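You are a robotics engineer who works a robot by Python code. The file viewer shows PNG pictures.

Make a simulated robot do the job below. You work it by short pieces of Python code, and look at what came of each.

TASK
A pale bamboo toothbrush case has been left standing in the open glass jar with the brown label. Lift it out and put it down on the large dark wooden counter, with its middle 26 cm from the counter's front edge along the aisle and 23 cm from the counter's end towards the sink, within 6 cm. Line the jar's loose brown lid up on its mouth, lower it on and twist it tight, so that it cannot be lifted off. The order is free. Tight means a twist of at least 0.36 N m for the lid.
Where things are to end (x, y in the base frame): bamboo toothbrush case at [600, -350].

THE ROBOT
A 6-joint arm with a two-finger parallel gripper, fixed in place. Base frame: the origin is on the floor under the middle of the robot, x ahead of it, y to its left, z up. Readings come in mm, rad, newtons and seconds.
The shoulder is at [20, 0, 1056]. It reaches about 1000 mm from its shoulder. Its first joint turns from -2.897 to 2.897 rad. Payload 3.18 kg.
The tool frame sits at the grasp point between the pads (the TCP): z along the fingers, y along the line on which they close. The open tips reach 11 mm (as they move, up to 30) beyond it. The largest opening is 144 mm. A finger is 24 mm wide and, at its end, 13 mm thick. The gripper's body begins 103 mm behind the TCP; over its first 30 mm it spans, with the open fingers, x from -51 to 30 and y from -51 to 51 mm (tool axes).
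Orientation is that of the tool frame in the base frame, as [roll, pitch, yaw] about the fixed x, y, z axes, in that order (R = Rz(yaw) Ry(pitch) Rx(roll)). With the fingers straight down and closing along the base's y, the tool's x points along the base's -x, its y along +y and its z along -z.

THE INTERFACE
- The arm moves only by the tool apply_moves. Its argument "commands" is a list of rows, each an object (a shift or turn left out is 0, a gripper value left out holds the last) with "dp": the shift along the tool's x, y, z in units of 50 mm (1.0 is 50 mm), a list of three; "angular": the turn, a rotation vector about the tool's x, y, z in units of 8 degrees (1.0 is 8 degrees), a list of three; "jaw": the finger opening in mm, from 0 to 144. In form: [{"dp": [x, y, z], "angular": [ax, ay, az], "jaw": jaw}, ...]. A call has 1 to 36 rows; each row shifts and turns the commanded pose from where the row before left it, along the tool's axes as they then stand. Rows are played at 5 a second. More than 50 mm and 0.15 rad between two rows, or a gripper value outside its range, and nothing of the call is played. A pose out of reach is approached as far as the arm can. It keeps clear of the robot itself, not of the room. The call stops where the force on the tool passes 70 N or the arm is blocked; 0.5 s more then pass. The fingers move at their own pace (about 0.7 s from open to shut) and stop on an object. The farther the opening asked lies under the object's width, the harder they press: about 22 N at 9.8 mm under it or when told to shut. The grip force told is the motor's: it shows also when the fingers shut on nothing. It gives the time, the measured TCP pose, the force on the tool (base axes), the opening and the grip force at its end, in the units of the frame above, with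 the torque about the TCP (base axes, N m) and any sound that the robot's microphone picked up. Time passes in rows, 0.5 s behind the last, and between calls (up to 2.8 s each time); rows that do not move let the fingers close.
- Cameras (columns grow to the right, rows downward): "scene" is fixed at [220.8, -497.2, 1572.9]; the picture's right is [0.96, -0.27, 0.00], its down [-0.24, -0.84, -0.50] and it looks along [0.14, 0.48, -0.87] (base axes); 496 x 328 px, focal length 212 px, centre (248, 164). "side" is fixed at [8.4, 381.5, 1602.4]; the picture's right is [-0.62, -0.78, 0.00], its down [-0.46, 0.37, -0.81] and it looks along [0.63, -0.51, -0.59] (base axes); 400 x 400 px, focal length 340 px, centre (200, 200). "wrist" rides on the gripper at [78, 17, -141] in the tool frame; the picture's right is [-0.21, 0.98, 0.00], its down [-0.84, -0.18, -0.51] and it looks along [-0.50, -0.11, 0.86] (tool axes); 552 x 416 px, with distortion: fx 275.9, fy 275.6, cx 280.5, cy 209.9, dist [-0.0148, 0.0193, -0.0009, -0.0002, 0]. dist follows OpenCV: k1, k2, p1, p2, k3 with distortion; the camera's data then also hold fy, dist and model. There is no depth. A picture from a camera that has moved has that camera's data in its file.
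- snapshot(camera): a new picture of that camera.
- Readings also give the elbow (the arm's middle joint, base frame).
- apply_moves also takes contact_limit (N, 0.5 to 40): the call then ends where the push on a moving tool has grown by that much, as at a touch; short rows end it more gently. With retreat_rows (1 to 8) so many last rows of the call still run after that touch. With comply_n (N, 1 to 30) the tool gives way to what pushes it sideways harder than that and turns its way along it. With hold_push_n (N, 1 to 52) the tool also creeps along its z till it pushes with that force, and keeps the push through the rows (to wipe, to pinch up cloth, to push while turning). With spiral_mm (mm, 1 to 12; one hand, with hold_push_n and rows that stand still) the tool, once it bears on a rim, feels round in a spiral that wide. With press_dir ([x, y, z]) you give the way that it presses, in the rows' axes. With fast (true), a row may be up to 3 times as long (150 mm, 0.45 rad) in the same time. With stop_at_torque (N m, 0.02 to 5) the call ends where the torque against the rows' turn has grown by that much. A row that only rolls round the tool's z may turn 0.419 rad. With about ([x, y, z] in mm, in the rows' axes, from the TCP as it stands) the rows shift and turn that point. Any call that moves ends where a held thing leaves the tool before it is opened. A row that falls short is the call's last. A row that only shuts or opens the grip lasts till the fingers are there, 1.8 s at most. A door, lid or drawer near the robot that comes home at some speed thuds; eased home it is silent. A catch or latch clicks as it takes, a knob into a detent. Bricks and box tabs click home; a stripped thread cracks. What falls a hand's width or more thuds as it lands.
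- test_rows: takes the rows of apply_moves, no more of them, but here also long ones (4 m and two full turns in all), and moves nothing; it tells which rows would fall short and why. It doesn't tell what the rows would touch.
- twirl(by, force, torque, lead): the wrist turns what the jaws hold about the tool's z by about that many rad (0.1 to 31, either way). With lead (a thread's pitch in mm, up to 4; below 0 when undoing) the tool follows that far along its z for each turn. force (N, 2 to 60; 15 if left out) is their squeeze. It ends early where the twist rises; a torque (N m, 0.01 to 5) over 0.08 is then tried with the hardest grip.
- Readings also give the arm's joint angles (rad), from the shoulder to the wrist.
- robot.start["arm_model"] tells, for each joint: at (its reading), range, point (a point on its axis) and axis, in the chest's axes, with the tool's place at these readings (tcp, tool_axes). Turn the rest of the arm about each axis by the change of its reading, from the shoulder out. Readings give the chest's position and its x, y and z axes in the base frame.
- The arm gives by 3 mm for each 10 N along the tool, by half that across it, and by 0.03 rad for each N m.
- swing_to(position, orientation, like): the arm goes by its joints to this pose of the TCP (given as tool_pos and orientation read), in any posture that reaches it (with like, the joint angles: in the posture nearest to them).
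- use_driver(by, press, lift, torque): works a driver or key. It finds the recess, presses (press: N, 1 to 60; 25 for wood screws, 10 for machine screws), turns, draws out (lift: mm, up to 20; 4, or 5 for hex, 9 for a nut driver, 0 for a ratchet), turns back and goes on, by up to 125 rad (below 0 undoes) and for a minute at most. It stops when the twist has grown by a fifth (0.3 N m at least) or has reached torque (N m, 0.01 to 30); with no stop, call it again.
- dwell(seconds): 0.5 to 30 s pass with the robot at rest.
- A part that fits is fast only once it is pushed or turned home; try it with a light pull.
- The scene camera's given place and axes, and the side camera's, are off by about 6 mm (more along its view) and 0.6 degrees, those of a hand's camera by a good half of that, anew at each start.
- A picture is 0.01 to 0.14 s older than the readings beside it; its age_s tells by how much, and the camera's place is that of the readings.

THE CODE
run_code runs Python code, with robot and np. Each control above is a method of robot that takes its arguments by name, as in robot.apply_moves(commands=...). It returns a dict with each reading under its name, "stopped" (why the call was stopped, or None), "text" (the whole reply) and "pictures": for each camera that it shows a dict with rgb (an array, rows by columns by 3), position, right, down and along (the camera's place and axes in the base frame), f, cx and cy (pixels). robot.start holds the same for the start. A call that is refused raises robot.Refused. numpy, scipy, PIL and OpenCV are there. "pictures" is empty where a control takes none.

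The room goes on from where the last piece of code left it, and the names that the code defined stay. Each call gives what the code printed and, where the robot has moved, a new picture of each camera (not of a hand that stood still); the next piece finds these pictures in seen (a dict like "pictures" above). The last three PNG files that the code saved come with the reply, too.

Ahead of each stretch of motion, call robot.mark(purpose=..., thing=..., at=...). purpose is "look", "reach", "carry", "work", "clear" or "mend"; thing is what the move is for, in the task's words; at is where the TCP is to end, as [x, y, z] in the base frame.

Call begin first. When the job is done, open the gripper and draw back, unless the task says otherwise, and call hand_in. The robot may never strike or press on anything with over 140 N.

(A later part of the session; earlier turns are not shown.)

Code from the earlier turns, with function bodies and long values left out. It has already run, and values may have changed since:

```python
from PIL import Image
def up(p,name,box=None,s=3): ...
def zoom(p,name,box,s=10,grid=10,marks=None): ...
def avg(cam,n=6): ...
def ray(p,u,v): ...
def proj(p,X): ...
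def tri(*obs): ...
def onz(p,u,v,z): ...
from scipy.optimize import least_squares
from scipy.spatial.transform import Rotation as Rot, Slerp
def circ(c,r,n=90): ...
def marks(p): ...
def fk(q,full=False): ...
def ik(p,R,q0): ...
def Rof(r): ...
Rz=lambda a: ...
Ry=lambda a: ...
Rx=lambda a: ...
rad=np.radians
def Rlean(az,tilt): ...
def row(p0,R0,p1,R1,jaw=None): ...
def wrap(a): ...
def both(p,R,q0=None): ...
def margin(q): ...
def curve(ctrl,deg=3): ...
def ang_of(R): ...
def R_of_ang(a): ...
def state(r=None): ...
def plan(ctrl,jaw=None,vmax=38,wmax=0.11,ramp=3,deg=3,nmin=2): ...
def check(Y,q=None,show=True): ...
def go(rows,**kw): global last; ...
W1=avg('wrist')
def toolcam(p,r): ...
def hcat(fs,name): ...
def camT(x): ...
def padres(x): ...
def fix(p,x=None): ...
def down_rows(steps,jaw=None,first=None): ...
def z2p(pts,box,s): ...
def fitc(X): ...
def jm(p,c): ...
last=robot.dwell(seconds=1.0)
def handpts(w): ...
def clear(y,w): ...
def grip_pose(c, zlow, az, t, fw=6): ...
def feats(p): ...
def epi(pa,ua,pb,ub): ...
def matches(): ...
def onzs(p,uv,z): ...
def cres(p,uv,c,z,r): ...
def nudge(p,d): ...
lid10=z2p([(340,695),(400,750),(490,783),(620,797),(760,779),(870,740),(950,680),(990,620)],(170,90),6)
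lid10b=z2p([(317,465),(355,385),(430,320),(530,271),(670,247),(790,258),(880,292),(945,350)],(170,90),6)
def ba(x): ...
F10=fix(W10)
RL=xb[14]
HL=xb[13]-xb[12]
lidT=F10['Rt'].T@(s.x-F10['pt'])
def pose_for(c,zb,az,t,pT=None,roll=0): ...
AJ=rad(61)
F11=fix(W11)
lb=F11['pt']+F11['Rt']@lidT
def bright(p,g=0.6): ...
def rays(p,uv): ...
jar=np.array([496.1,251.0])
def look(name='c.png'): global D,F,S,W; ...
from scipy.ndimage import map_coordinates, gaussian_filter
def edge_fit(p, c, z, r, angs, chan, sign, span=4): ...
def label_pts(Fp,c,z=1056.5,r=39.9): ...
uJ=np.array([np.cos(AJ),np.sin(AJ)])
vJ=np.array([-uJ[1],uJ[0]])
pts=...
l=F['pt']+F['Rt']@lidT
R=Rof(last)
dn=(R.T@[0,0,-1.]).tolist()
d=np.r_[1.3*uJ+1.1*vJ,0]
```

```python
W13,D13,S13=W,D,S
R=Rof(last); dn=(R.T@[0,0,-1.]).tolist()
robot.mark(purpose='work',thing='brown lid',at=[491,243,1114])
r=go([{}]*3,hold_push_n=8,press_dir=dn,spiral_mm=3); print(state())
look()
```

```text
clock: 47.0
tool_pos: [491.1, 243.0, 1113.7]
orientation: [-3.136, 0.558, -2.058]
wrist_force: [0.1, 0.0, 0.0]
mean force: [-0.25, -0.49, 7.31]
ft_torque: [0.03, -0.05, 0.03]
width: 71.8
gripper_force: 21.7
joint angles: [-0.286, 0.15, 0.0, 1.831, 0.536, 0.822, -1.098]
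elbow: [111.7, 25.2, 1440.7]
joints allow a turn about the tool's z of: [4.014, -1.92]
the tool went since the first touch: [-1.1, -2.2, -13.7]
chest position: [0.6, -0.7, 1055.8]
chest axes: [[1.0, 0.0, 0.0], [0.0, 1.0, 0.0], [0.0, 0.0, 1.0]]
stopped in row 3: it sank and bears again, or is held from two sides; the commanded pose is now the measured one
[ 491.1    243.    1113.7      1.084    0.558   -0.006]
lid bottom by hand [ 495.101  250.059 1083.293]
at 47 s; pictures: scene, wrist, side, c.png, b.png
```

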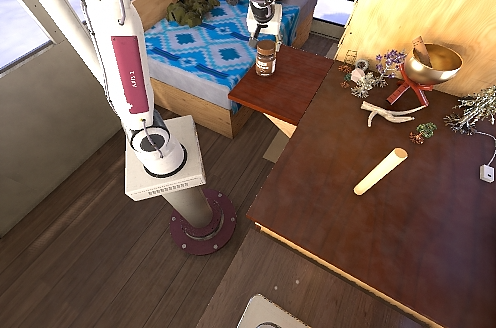

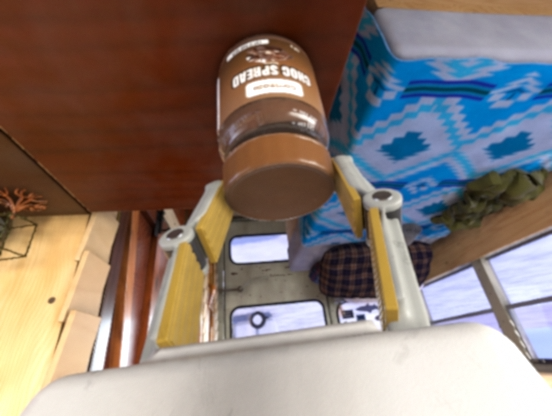

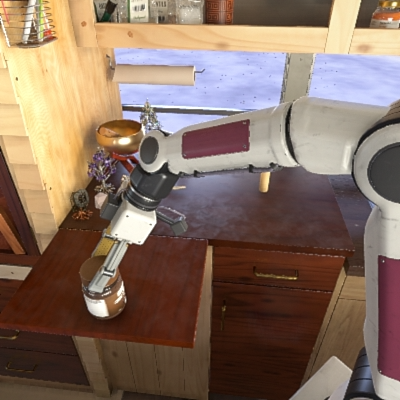

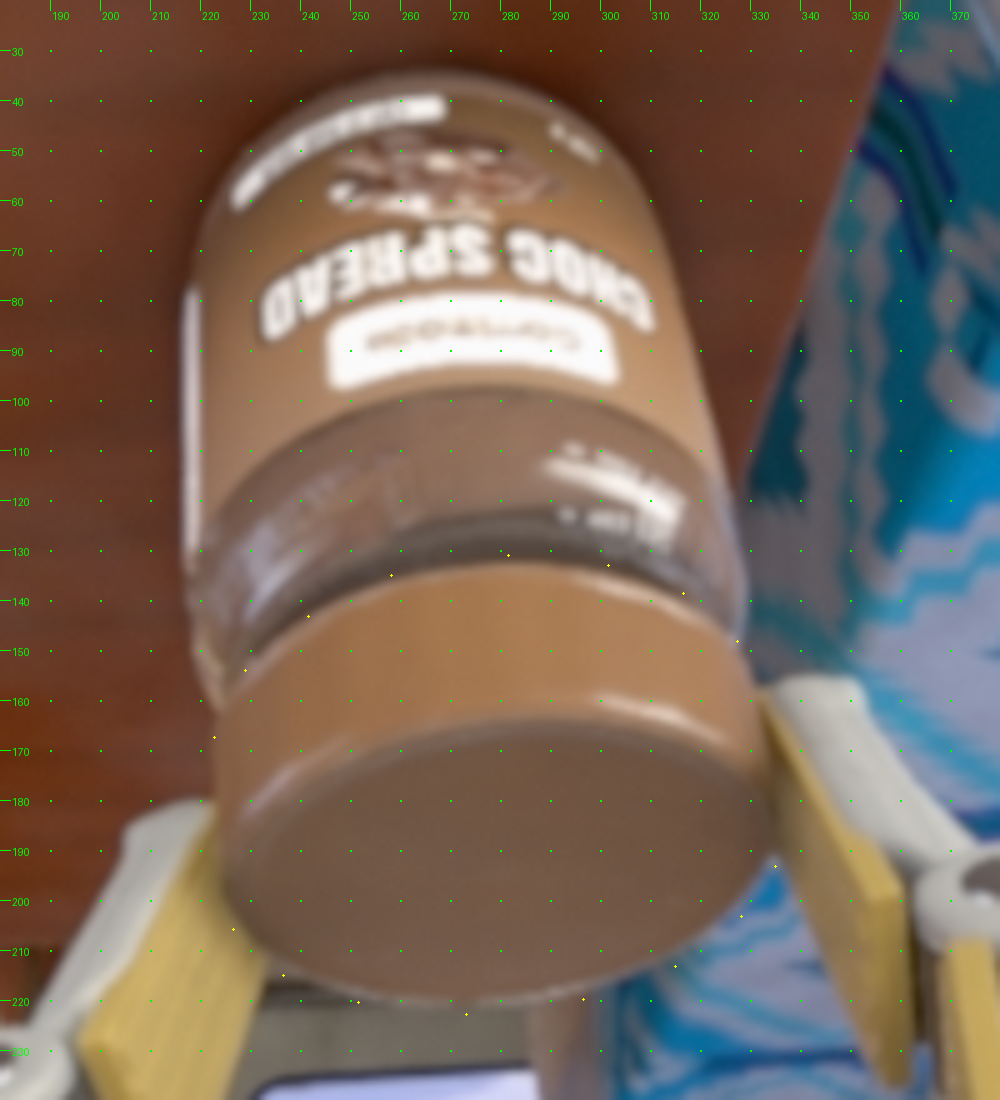

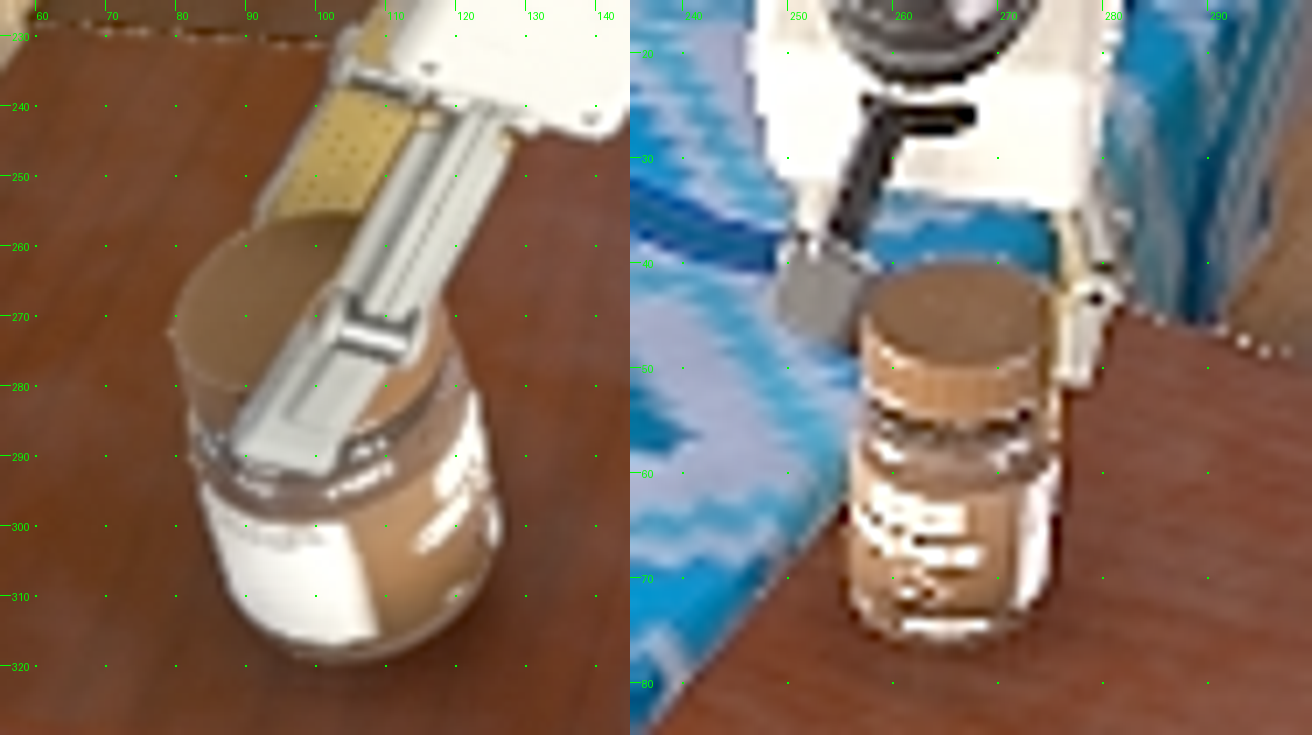

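```python
W14,D14,S14,F14=W,D,S,F
def tiltcam(p,c,rv):
    # camera as seen from a frame in which the lid (tilted by rv about c) is level
    R=Rot.from_rotvec(np.r_[rv,0]).as_matrix().T; q=dict(p); q['position']=c+R@(p['position']-c)
    for k in('right','down','along'): q[k]=R@p[k]
    return q
def lidfit(Fp,top,bot,c0):
    def f(x):
        q=tiltcam(Fp,x[:3],x[3:5]); return np.r_[cres(q,top,x[:2],x[2]+HL-.6,RL-.3),cres(q,bot,x[:2],x[2],RL),(x[2]-c0[2])/2]
    s=least_squares(f,np.r_[c0,0,0],x_scale='jac'); return s.x[:3],np.degrees(s.x[3:]),s.fun.std()
t14=z2p([(232,927),(275,970),(360,997),(465,1007),(580,994),(670,962),(738,916),(772,860)],(180,20),5); b14=z2p([(214,737),(245,673),(308,620),(392,582),(508,561),(608,571),(684,598),(737,645)],(180,20),5)
print(lidfit(F10,lid10,lid10b,F10['pt']+F10['Rt']@lidT)); print(lidfit(F,t14,b14,F['pt']+F['Rt']@lidT))
def turn_rows(steps,jaw=None):
    up=Rof(last).T@np.array([0,0,1.]); rows=[]
    for d in steps:
        rr={'angular':(up*d/8).tolist()}
        if jaw is not None: rr['jaw']=jaw
        rows.append(rr)
    return rows
def turn_Y(steps,pT):
    s=state(); c=s[:3]+Rof(last)@pT
    return np.array([pose_for(c[:2],c[2],s[3]+rad(a),s[4],pT,s[5]) for a in np.r_[0,np.cumsum(steps)]])
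def Yrows(Y,jaw=None): return [row(a[:3],R_of_ang(a[3:]),b[:3],R_of_ang(b[3:]),jaw) for a,b in zip(Y[:-1],Y[1:])]
steps=[0,0,-3,-5]+[-7]*9+[-4.5,-2.5]; Y=turn_Y(steps,lidT); check(Y[[0,5,8,11,-1]]); print(robot.test_rows(commands=Yrows(Y))['text'])
```

```text
(array([631.192, 262.205, 986.883]), array([-0.201, -0.527]), np.float64(0.2692202318373345))
(array([ 495.623,  250.265, 1082.685]), array([-0.167, -0.547]), np.float64(0.3789970196325575))
[ 491.  243. 1114.] [62.1 32.  -0.3] [-0.29  0.15  1.83  0.54  0.82 -1.1 ] m 0.14 
[ 489.  245. 1114.] [47.1 32.  -0.3] [-0.37  0.1   1.9   0.38  0.67 -0.7 ] m 0.29 
[ 487.  247. 1114.] [26.1 32.  -0.3] [-0.5   0.07  1.93 -0.06  0.58  0.09] m 0.38 
[ 486.  251. 1114.] [ 5.1 32.  -0.3] [-0.64  0.11  1.88 -0.44  0.71  0.82] m 0.25 
[ 486.  255. 1114.] [-15.9  32.   -0.3] [-0.73  0.21  1.76 -0.59  0.95  1.3 ] m 0.01 
every row is in reach
at 47 s; pictures: scene, wrist, side
```

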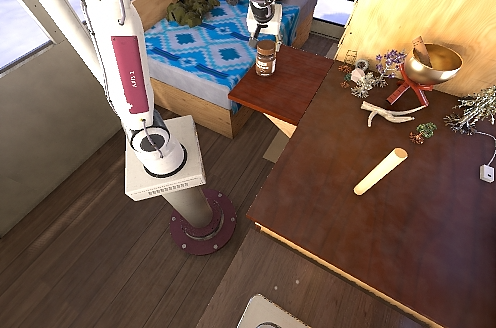

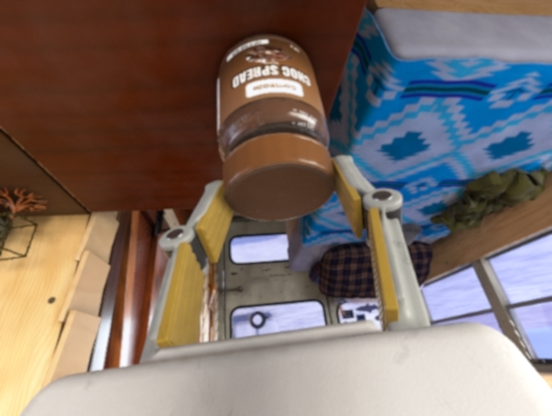

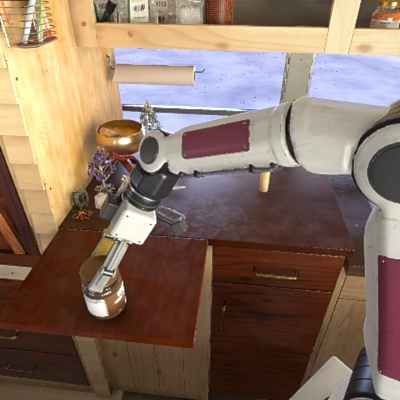

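```python
steps=[0,0,-3,-5]+[-6.7]*9+[-4.5,-2.2]
Y=turn_Y(steps,lidT); dn=(Rof(last).T@[0,0,-1.]).tolist()
robot.mark(purpose='work',thing='brown lid',at=Y[-1,:3].round(0).tolist())
r=go(turn_rows(steps),about=lidT.tolist(),hold_push_n=11,press_dir=dn,stop_at_torque=0.2); print(state(),np.degrees(state()[3:]))
look()
```

```text
clock: 50.5
tool_pos: [485.6, 254.5, 1113.7]
orientation: [-3.127, 0.563, 2.929]
wrist_force: [-2.5, -1.6, 11.8]
ft_torque: [-0.14, -0.06, 0.06]
width: 71.8
gripper_force: 21.8
joint angles: [-0.721, 0.188, 0.0, 1.785, -0.585, 0.913, 1.243]
elbow: [104.9, 71.3, 1434.4]
joints allow a turn about the tool's z of: [1.745, -4.189]
chest position: [0.4, -0.8, 1055.8]
chest axes: [[1.0, 0.0, 0.0002], [0.0, 1.0, 0.0001], [-0.0002, -0.0001, 1.0]]
[ 485.6    254.5   1113.7     -0.213    0.563   -0.015] [-12.181  32.258  -0.836]
lid bottom by hand [ 494.34   252.501 1083.297]
at 50 s; pictures: scene, wrist, side, c.png, b.png
```

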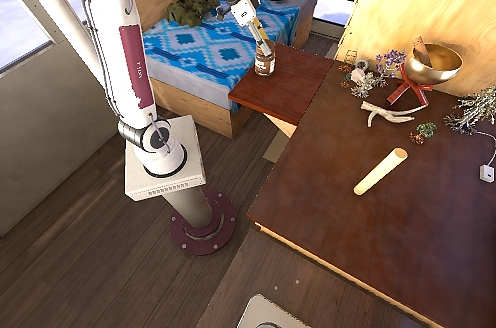

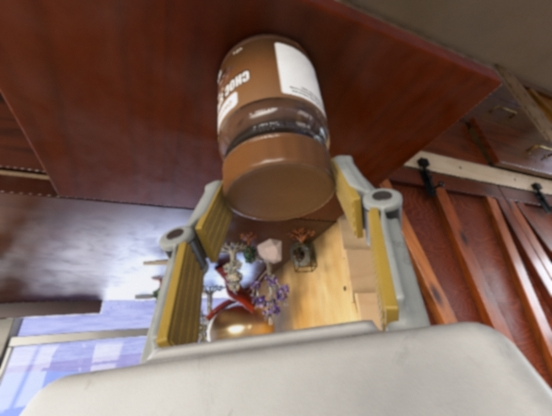

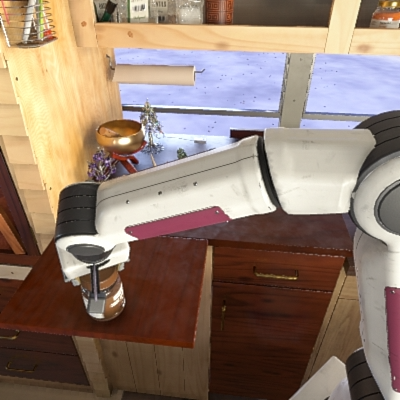

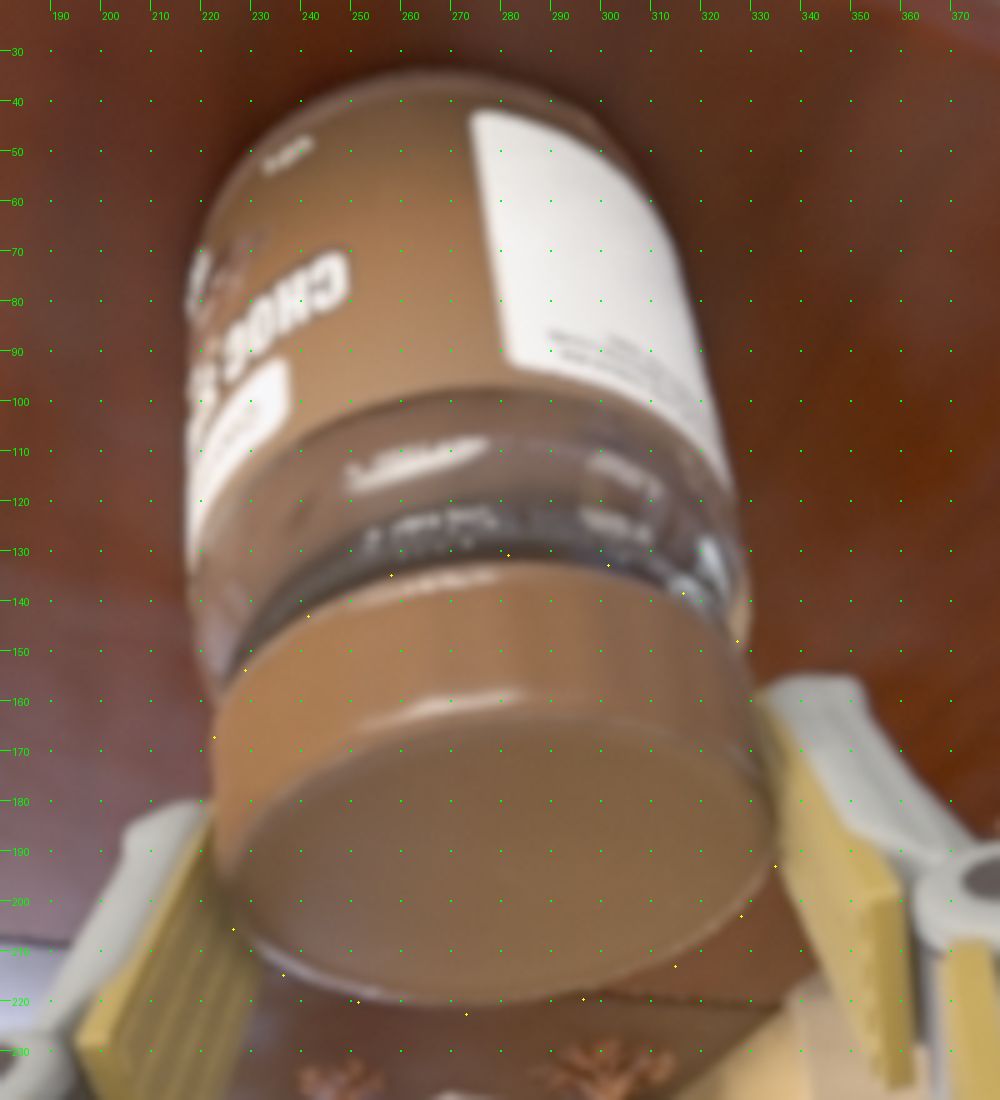

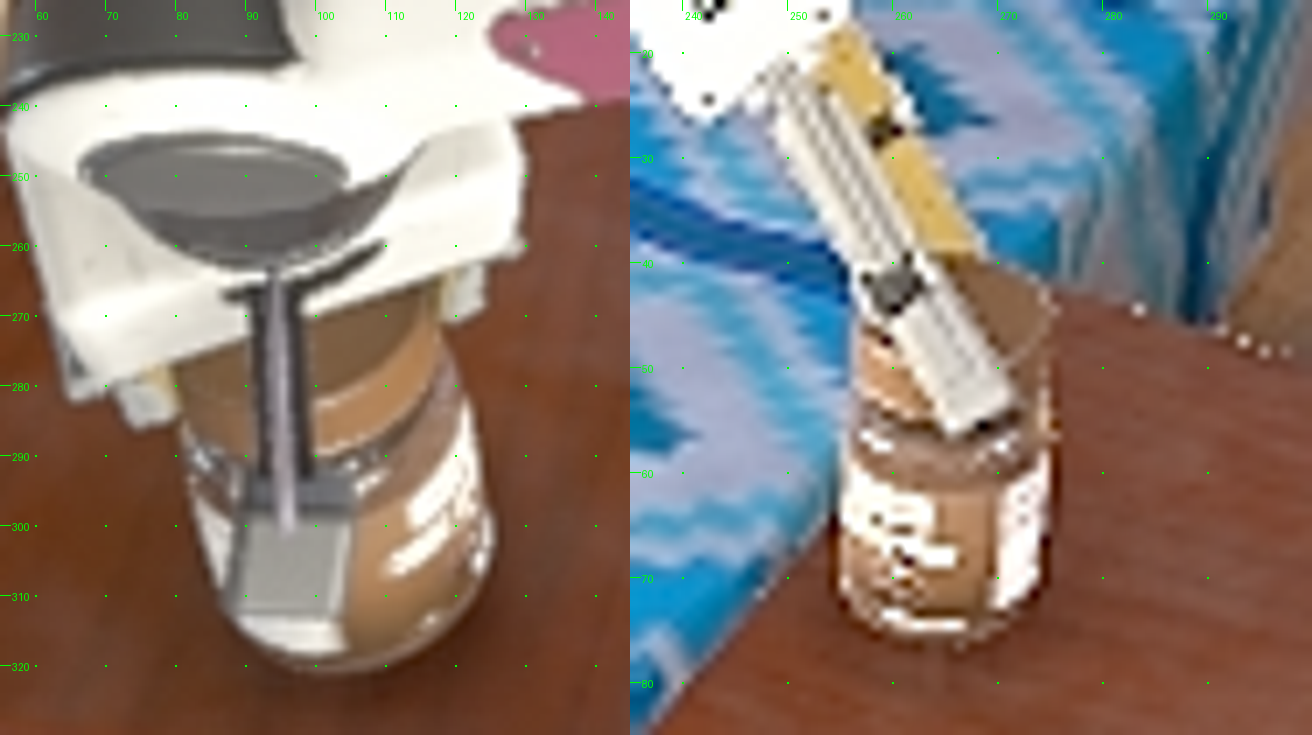

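```python
W15,D15,S15,F15=W,D,S,F
def jar_centre(Fp,c0,z=1056.5,r=39.9):
    c=np.array(c0,float)
    for span in(4,2):
        a0=np.arctan2(*(Fp['position'][:2]-c)[::-1])
        pts=edge_fit(Fp,c,z,r,a0+rad(np.arange(-44,45,4)),[1,0,-1],1,span)
        c=least_squares(lambda c:cres(Fp,pts,c,z,r),c,loss='cauchy',f_scale=0.3).x
    return c
ANG=np.arange(0,360,0.5); ZZ=np.arange(1054,1000,-0.5)
def unwrap(Fp,c,r=39.9):
    A,Z=np.meshgrid(rad(ANG),ZZ); X=np.c_[c[0]+r*np.cos(A).ravel(),c[1]+r*np.sin(A).ravel(),Z.ravel()]
    uv=proj(Fp,X); img=map_coordinates(np.asarray(Fp['rgb'],float)[...,2],(uv-.5).T[::-1],order=1).reshape(A.shape)
    a0=np.arctan2(*(Fp['position'][:2]-c)[::-1]); return img,np.abs(wrap(rad(ANG)-a0))<rad(58)
def yaw_between(a,b,lim=70):
    best=[]
    for k in range(-2*lim,2*lim+1):
        m=np.roll(a[1],k)&b[1]
        if m.sum()<50: continue
        best.append((np.corrcoef(np.roll(a[0],k,1)[:,m].ravel(),b[0][:,m].ravel())[0,1],k/2))
    return max(best)
U={}
for n,Fp,c0 in(('1',fix(W1),[556,188]),('11',F11,jar),('14',F14,jar),('15',F15,[494.3,252.5])):
    c=jar_centre(Fp,c0); U[n]=unwrap(Fp,c); print(n,c,yaw_between(U['1'],U[n]))
Image.fromarray(np.vstack([u[0]*u[1] for u in U.values()]).astype(np.uint8)).resize((1440,864)).save('a.png')
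```

```text
1 [555.456 189.201] (np.float64(1.0), 0.0)
11 [496.155 251.735] (np.float64(0.969004343280372), -1.0)
14 [496.125 250.967] (np.float64(0.9515340716310475), 1.5)
15 [495.697 251.394] (np.float64(0.9740261915729718), -10.5)
at 50 s; pictures: a.png
```

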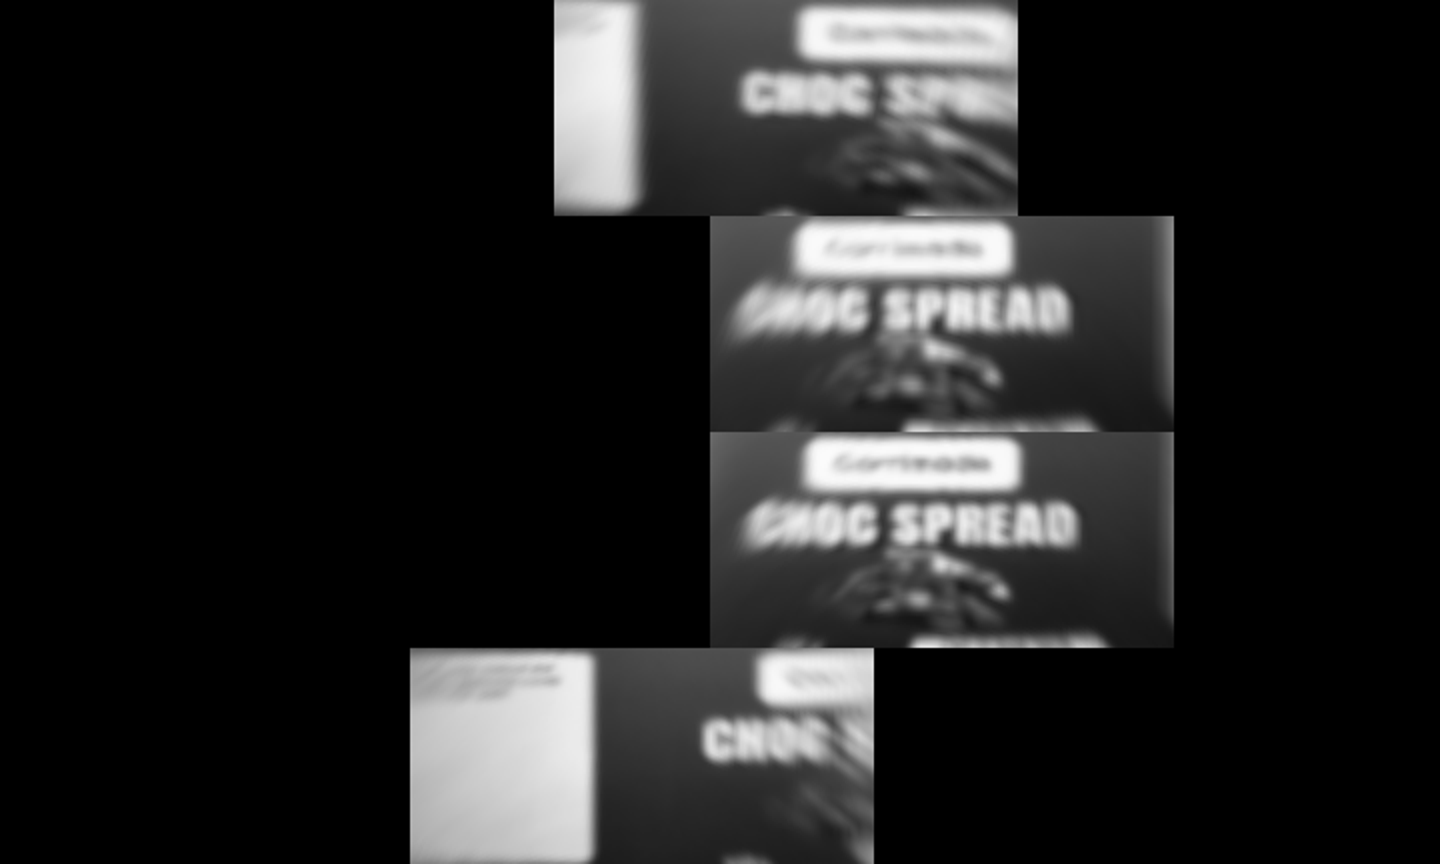

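```python
cmd=Y[-1].copy(); cmd[2]-=3.0
def back_rows(cmd,c,zb,az,t,pT,lift,jaw=86):
    a=cmd.copy(); a[2]+=lift
    c0=a[:3]+R_of_ang(a[3:])@pT; c1=np.r_[c,zb]
    n=int(np.ceil(abs(az-a[3])/0.14))+2
    v=np.minimum(1,np.minimum(np.arange(n)+.8,n-1-np.arange(n)+.8)/2.2); f=np.cumsum(v)/v.sum()
    Y=[cmd,a,a]+[pose_for((c0+k*(c1-c0))[:2],(c0+k*(c1-c0))[2],a[3]+k*(az-a[3]),a[4]+k*(t-a[4]),pT,a[5]*(1-k)) for k in f]
    Y=np.array(Y); rows=Yrows(Y,jaw); rows[0].pop('jaw'); rows[1]={'jaw':jaw}
    return rows,Y
A0=rad(67); TS=rad(32.5)
rows,Y=back_rows(cmd,[494.0,252.6],1082.7,A0,TS,lidT,2.5); check(Y[[0,-1]])
robot.mark(purpose='work',thing='brown lid',at=Y[-1,:3].round(0).tolist())
r=go(rows); cmd=Y[-1].copy(); print(cmd,state(),np.degrees(state()[3:]))
def meas():
    c=jar_centre(F,(F['pt']+F['Rt']@lidT)[:2]); a=ang_of(F['Rt'])[0]; d=c-(F['pt']+F['Rt']@lidT)[:2]
    u=unwrap(F,c); y=max((yaw_between(U['1'],u)),(lambda t:(t[0],t[1]-1))(yaw_between(U['11'],u)))
    print('jar',c,'u,v from hand',(d@[np.cos(a),np.sin(a)]).round(2),(d@[-np.sin(a),np.cos(a)]).round(2),'yaw',y); return c
look(); meas()
```

```text
[ 486.  254. 1111.] [-12.9  32.   -0.3] [-0.72  0.19  1.79 -0.58  0.9   1.25] m 0.06 
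[ 490.  243. 1114.] [67.  32.5 -0. ] [-0.26  0.17  1.81  0.58  0.88 -1.22] m 0.08 
clock: 54.1
tool_pos: [489.2, 242.9, 1111.3]
orientation: [3.139, 0.563, -1.976]
wrist_force: [-0.1, -0.7, -0.2]
ft_torque: [0.0, 0.01, -0.02]
width: 86.5
gripper_force: 0.1
joint angles: [-0.262, 0.175, 0.0, 1.81, 0.581, 0.876, -1.22]
elbow: [121.2, 29.9, 1439.2]
joints allow a turn about the tool's z of: [4.189, -1.745]
chest position: [0.6, -0.7, 1055.8]
chest axes: [[1.0, 0.0, 0.0], [0.0, 1.0, 0.0], [0.0, 0.0, 1.0]]
[ 490.196  242.831 1113.62     1.169    0.567   -0.   ] [ 489.2    242.9   1111.3      1.166    0.563    0.003] [66.784 32.258  0.149]
lid bottom by hand [ 492.012  252.257 1080.321]
jar [491.86  254.996] u,v from hand 2.46 1.22 yaw (np.float64(0.9860543127034175), -9.5)
at 54 s; pictures: scene, wrist, side, c.png, b.png
```

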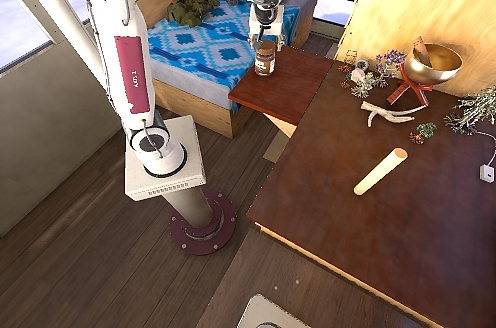

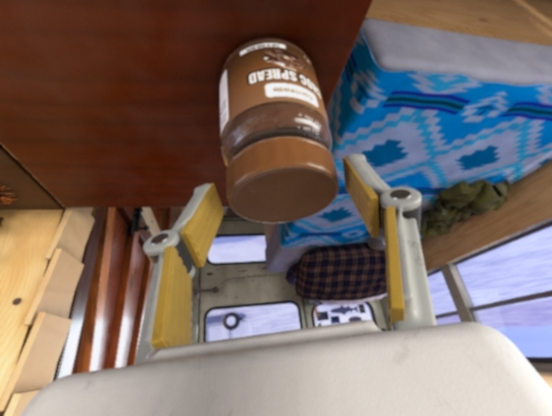

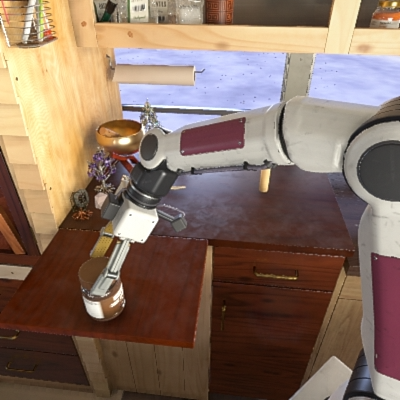

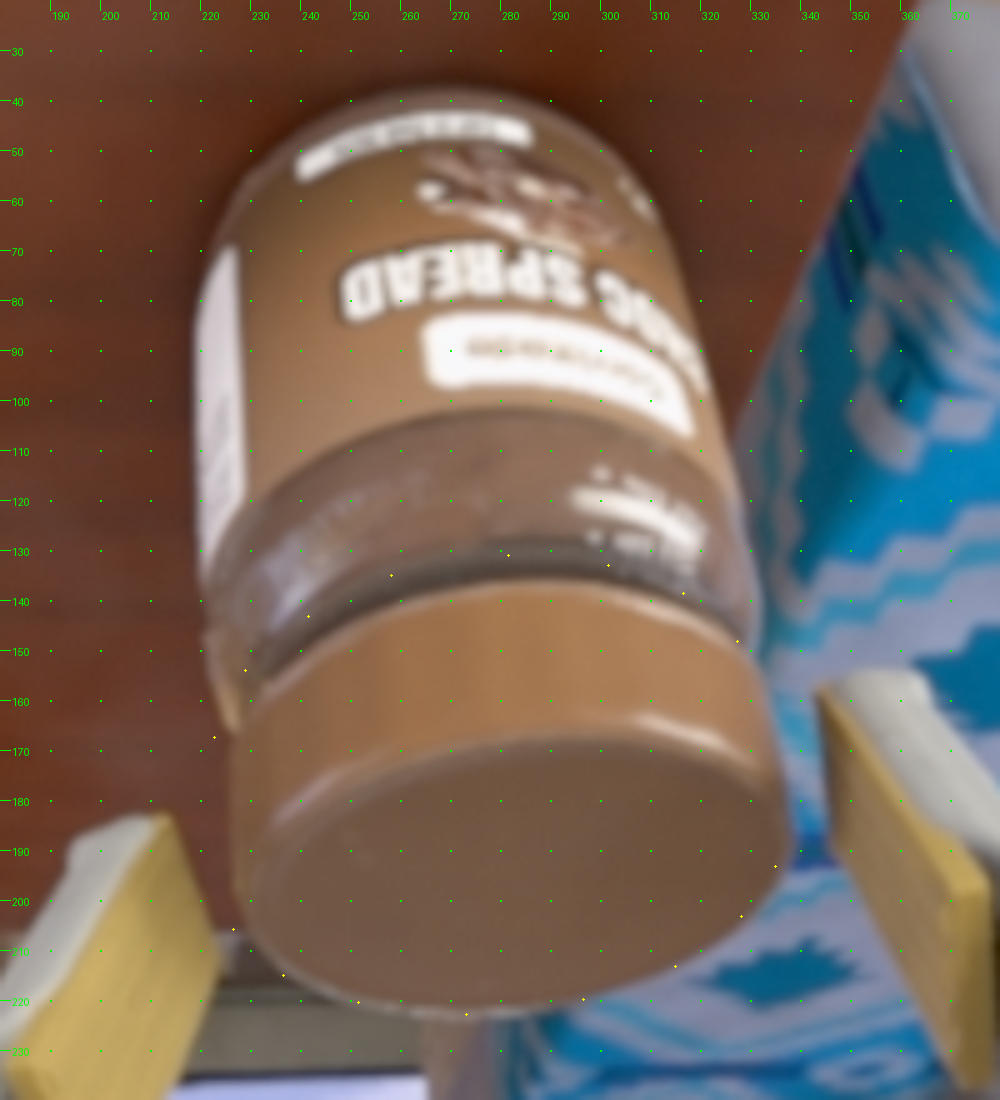

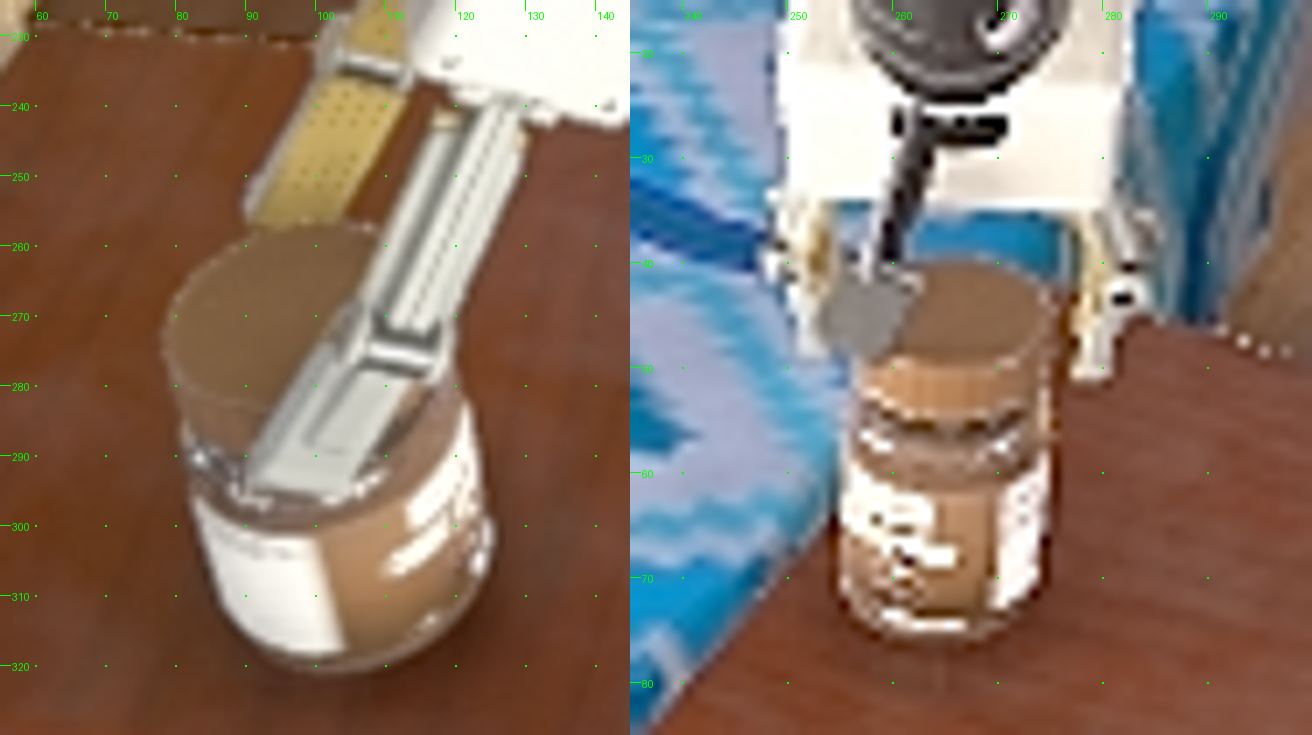

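```python
W16,D16,S16,F16=W,D,S,F
def uv3():
    a=state()[3]; return np.array([np.cos(a),np.sin(a),0]),np.array([-np.sin(a),np.cos(a),0])
def grip(du=0,dv=0,dz=0):
    u,v=uv3(); d=du*u+dv*v+[0,0,dz]
    rows=[{'dp':(Rof(last).T@d/50).tolist(),'jaw':80}] if np.linalg.norm(d)>0 else []
    cmd[:3]+=d
    return go(rows+[{'jaw':58},{}])
def twist(r,pT):
    return (np.array(r['ft_torque'])-np.cross(Rof(r)@pT/1000,r['wrist_force']))
robot.mark(purpose='work',thing='brown lid',at=[484,255,1112])
r=grip(0.8,1.5,1.2)
u,v=uv3(); axT=lidT+Rof(last).T@(-2.5*u-0.3*v)
steps=[0,0,0,0,-3,-5]+[-6.5]*10+[-4.5,-2.2]
if 69<r['width']<75:
    Y=turn_Y(steps,axT); dn=(Rof(last).T@[0,0,-1.]).tolist()
    r=go(turn_rows(steps),about=axT.tolist(),hold_push_n=22,press_dir=dn,stop_at_torque=0.25); print(state(),np.degrees(state()[3:]),twist(r,axT))
    look(); meas()
```

```text
clock: 55.0
tool_pos: [489.9, 242.5, 1111.8]
orientation: [3.141, 0.563, -1.976]
wrist_force: [-0.7, -1.1, 0.0]
mean force: [-0.14, -0.4, 0.22]
ft_torque: [-0.1, -0.04, 0.01]
width: 72.4
gripper_force: 21.9
joint angles: [-0.265, 0.173, 0.0, 1.81, 0.578, 0.876, -1.215]
elbow: [121.2, 29.9, 1439.2]
joints allow a turn about the tool's z of: [4.189, -1.745]
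chest position: [0.6, -0.7, 1055.8]
chest axes: [[1.0, 0.0, 0.0], [0.0, 1.0, 0.0], [0.0, 0.0, 1.0]]
clock: 59.1
tool_pos: [484.0, 254.4, 1111.9]
orientation: [3.136, 0.578, 2.928]
wrist_force: [-3.0, 1.3, 22.5]
ft_torque: [-0.23, -0.07, 0.04]
width: 72.4
gripper_force: 22.1
joint angles: [-0.723, 0.175, 0.0, 1.817, -0.606, 0.874, 1.265]
elbow: [99.9, 67.9, 1436.3]
joints allow a turn about the tool's z of: [1.745, -4.189]
chest position: [0.3, -0.8, 1055.8]
chest axes: [[1.0, 0.0, 0.0004], [0.0, 1.0, 0.0001], [-0.0004, -0.0001, 1.0]]
[ 484.     254.4   1111.9     -0.214    0.578    0.006] [-12.238  33.117   0.32 ] [-0.235  0.021  0.034]
lid bottom by hand [ 493.028  252.229 1080.798]
jar [495.659 250.981] u,v from hand 2.84 -0.66 yaw (np.float64(0.977394934595425), -10.5)
at 59 s; pictures: scene, wrist, side, c.png, b.png
```

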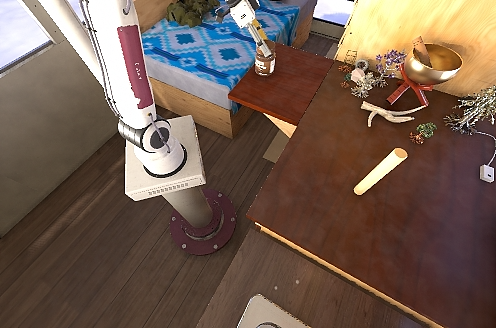

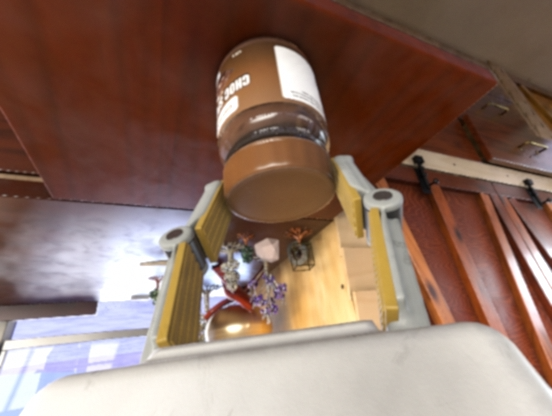

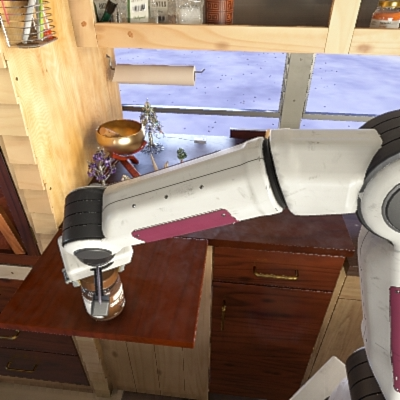

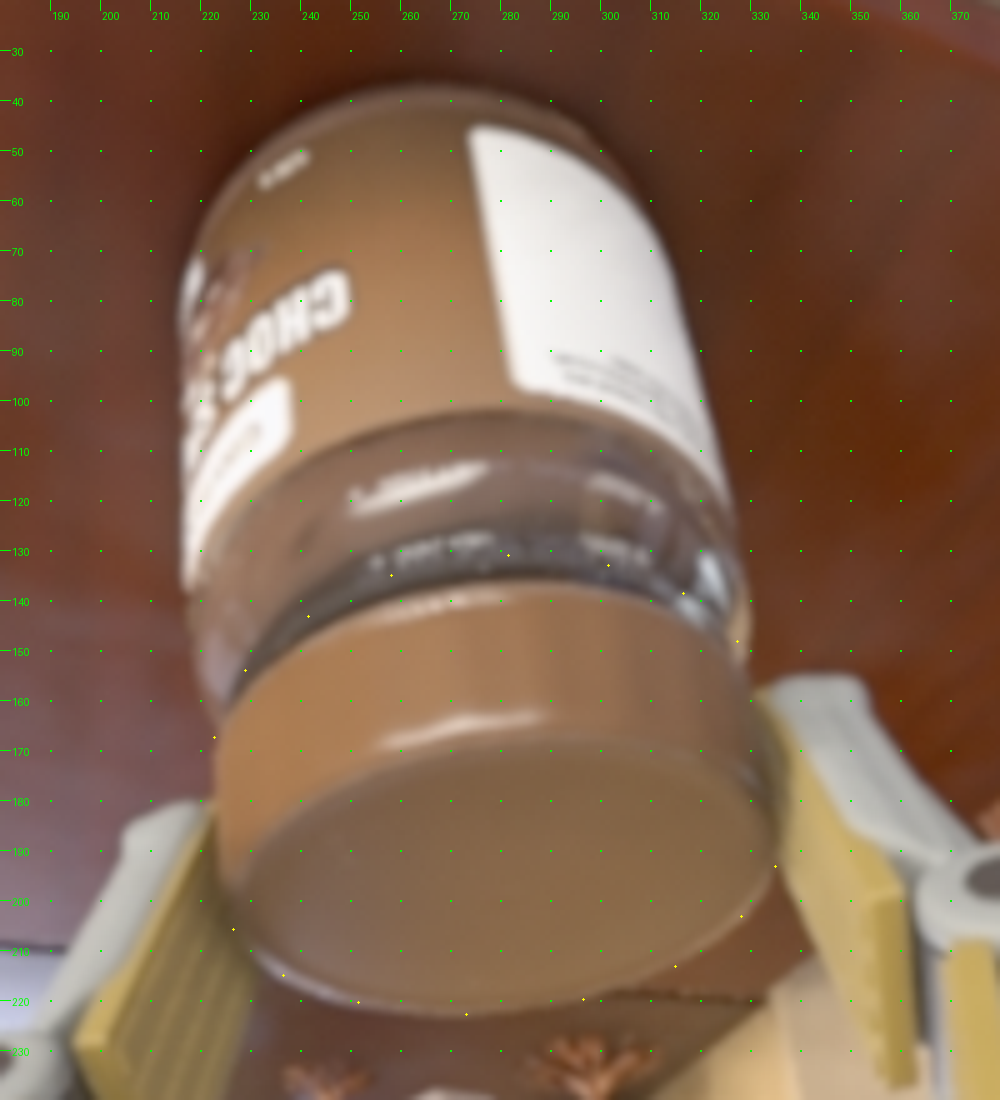

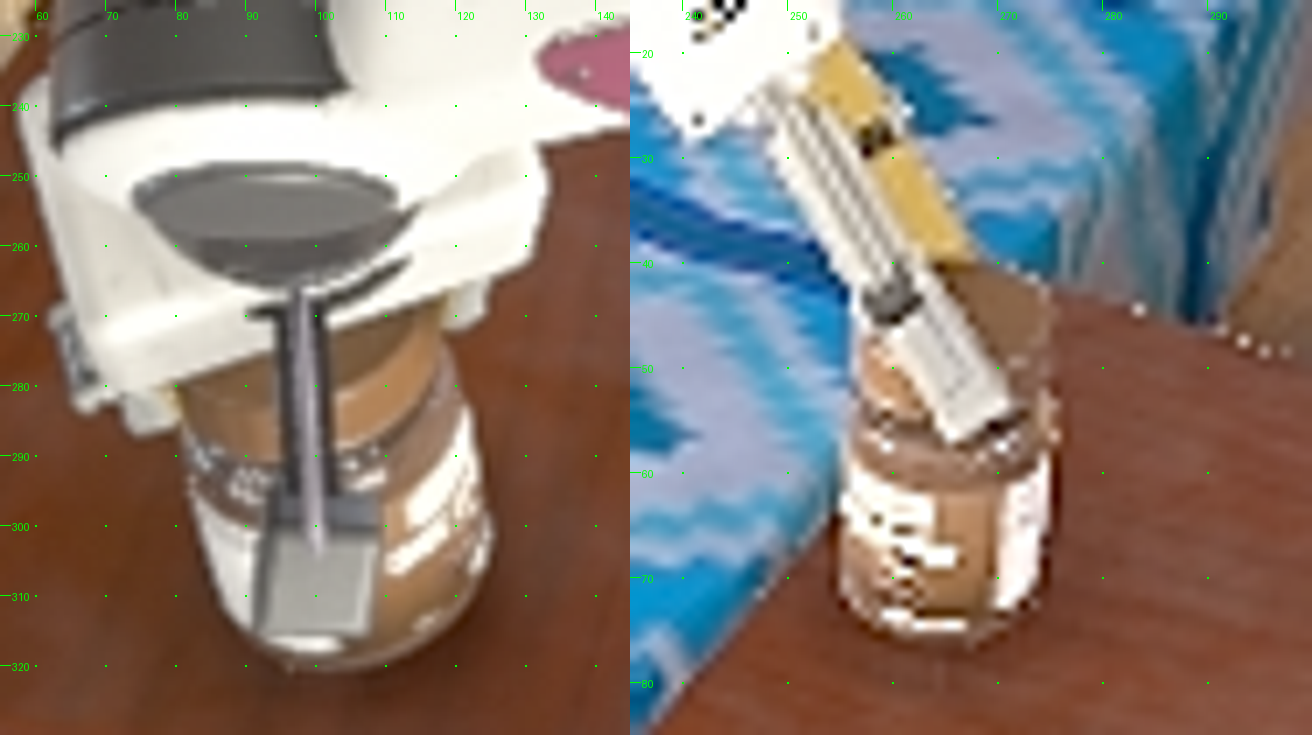

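```python
def swing_back(deg,lift,dz=0,droll=0,dxy=(0,0),jaw=84):
    s=state(); a=s.copy(); a[2]+=lift; c0=a[:3]+R_of_ang(a[3:])@axT; d=np.r_[dxy,dz]
    n=int(np.ceil(abs(rad(deg))/0.14))+2
    v=np.minimum(1,np.minimum(np.arange(n)+.8,n-1-np.arange(n)+.8)/2.2); f=np.cumsum(v)/v.sum()
    Y=np.array([s,a,a]+[pose_for((c0+k*d)[:2],(c0+k*d)[2],a[3]+k*rad(deg),a[4],axT,a[5]+k*droll) for k in f])
    rows=Yrows(Y,jaw); rows[0].pop('jaw'); rows[1]={'jaw':jaw}
    robot.mark(purpose='work',thing='brown lid',at=(Y[-1,:3]-[0,0,lift+dz]).round(0).tolist())
    return go(rows)
r=swing_back(79.7,6.0,1.5,droll=-0.004); print(state(),np.degrees(state()[3:]))
look(); meas()
```

```text
clock: 62.7
tool_pos: [489.6, 243.2, 1107.4]
orientation: [3.125, 0.571, -1.984]
wrist_force: [-0.1, 0.3, 0.7]
ft_torque: [0.02, -0.01, 0.04]
width: 83.8
gripper_force: 0.1
joint angles: [-0.258, 0.18, 0.0, 1.819, 0.602, 0.873, -1.234]
elbow: [123.3, 28.2, 1436.7]
joints allow a turn about the tool's z of: [4.189, -1.745]
chest position: [0.6, -0.7, 1055.8]
chest axes: [[1.0, 0.0, 0.0], [0.0, 1.0, 0.0], [0.0, 0.0, 1.0]]
[ 489.6    243.2   1107.4      1.158    0.571    0.017] [66.325 32.716  0.951]
lid bottom by hand [ 493.018  252.774 1077.927]
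jar [495.138 255.377] u,v from hand 3.24 -0.89 yaw (np.float64(0.9895700872310284), -9.5)
at 63 s; pictures: scene, wrist, side, c.png, b.png
```

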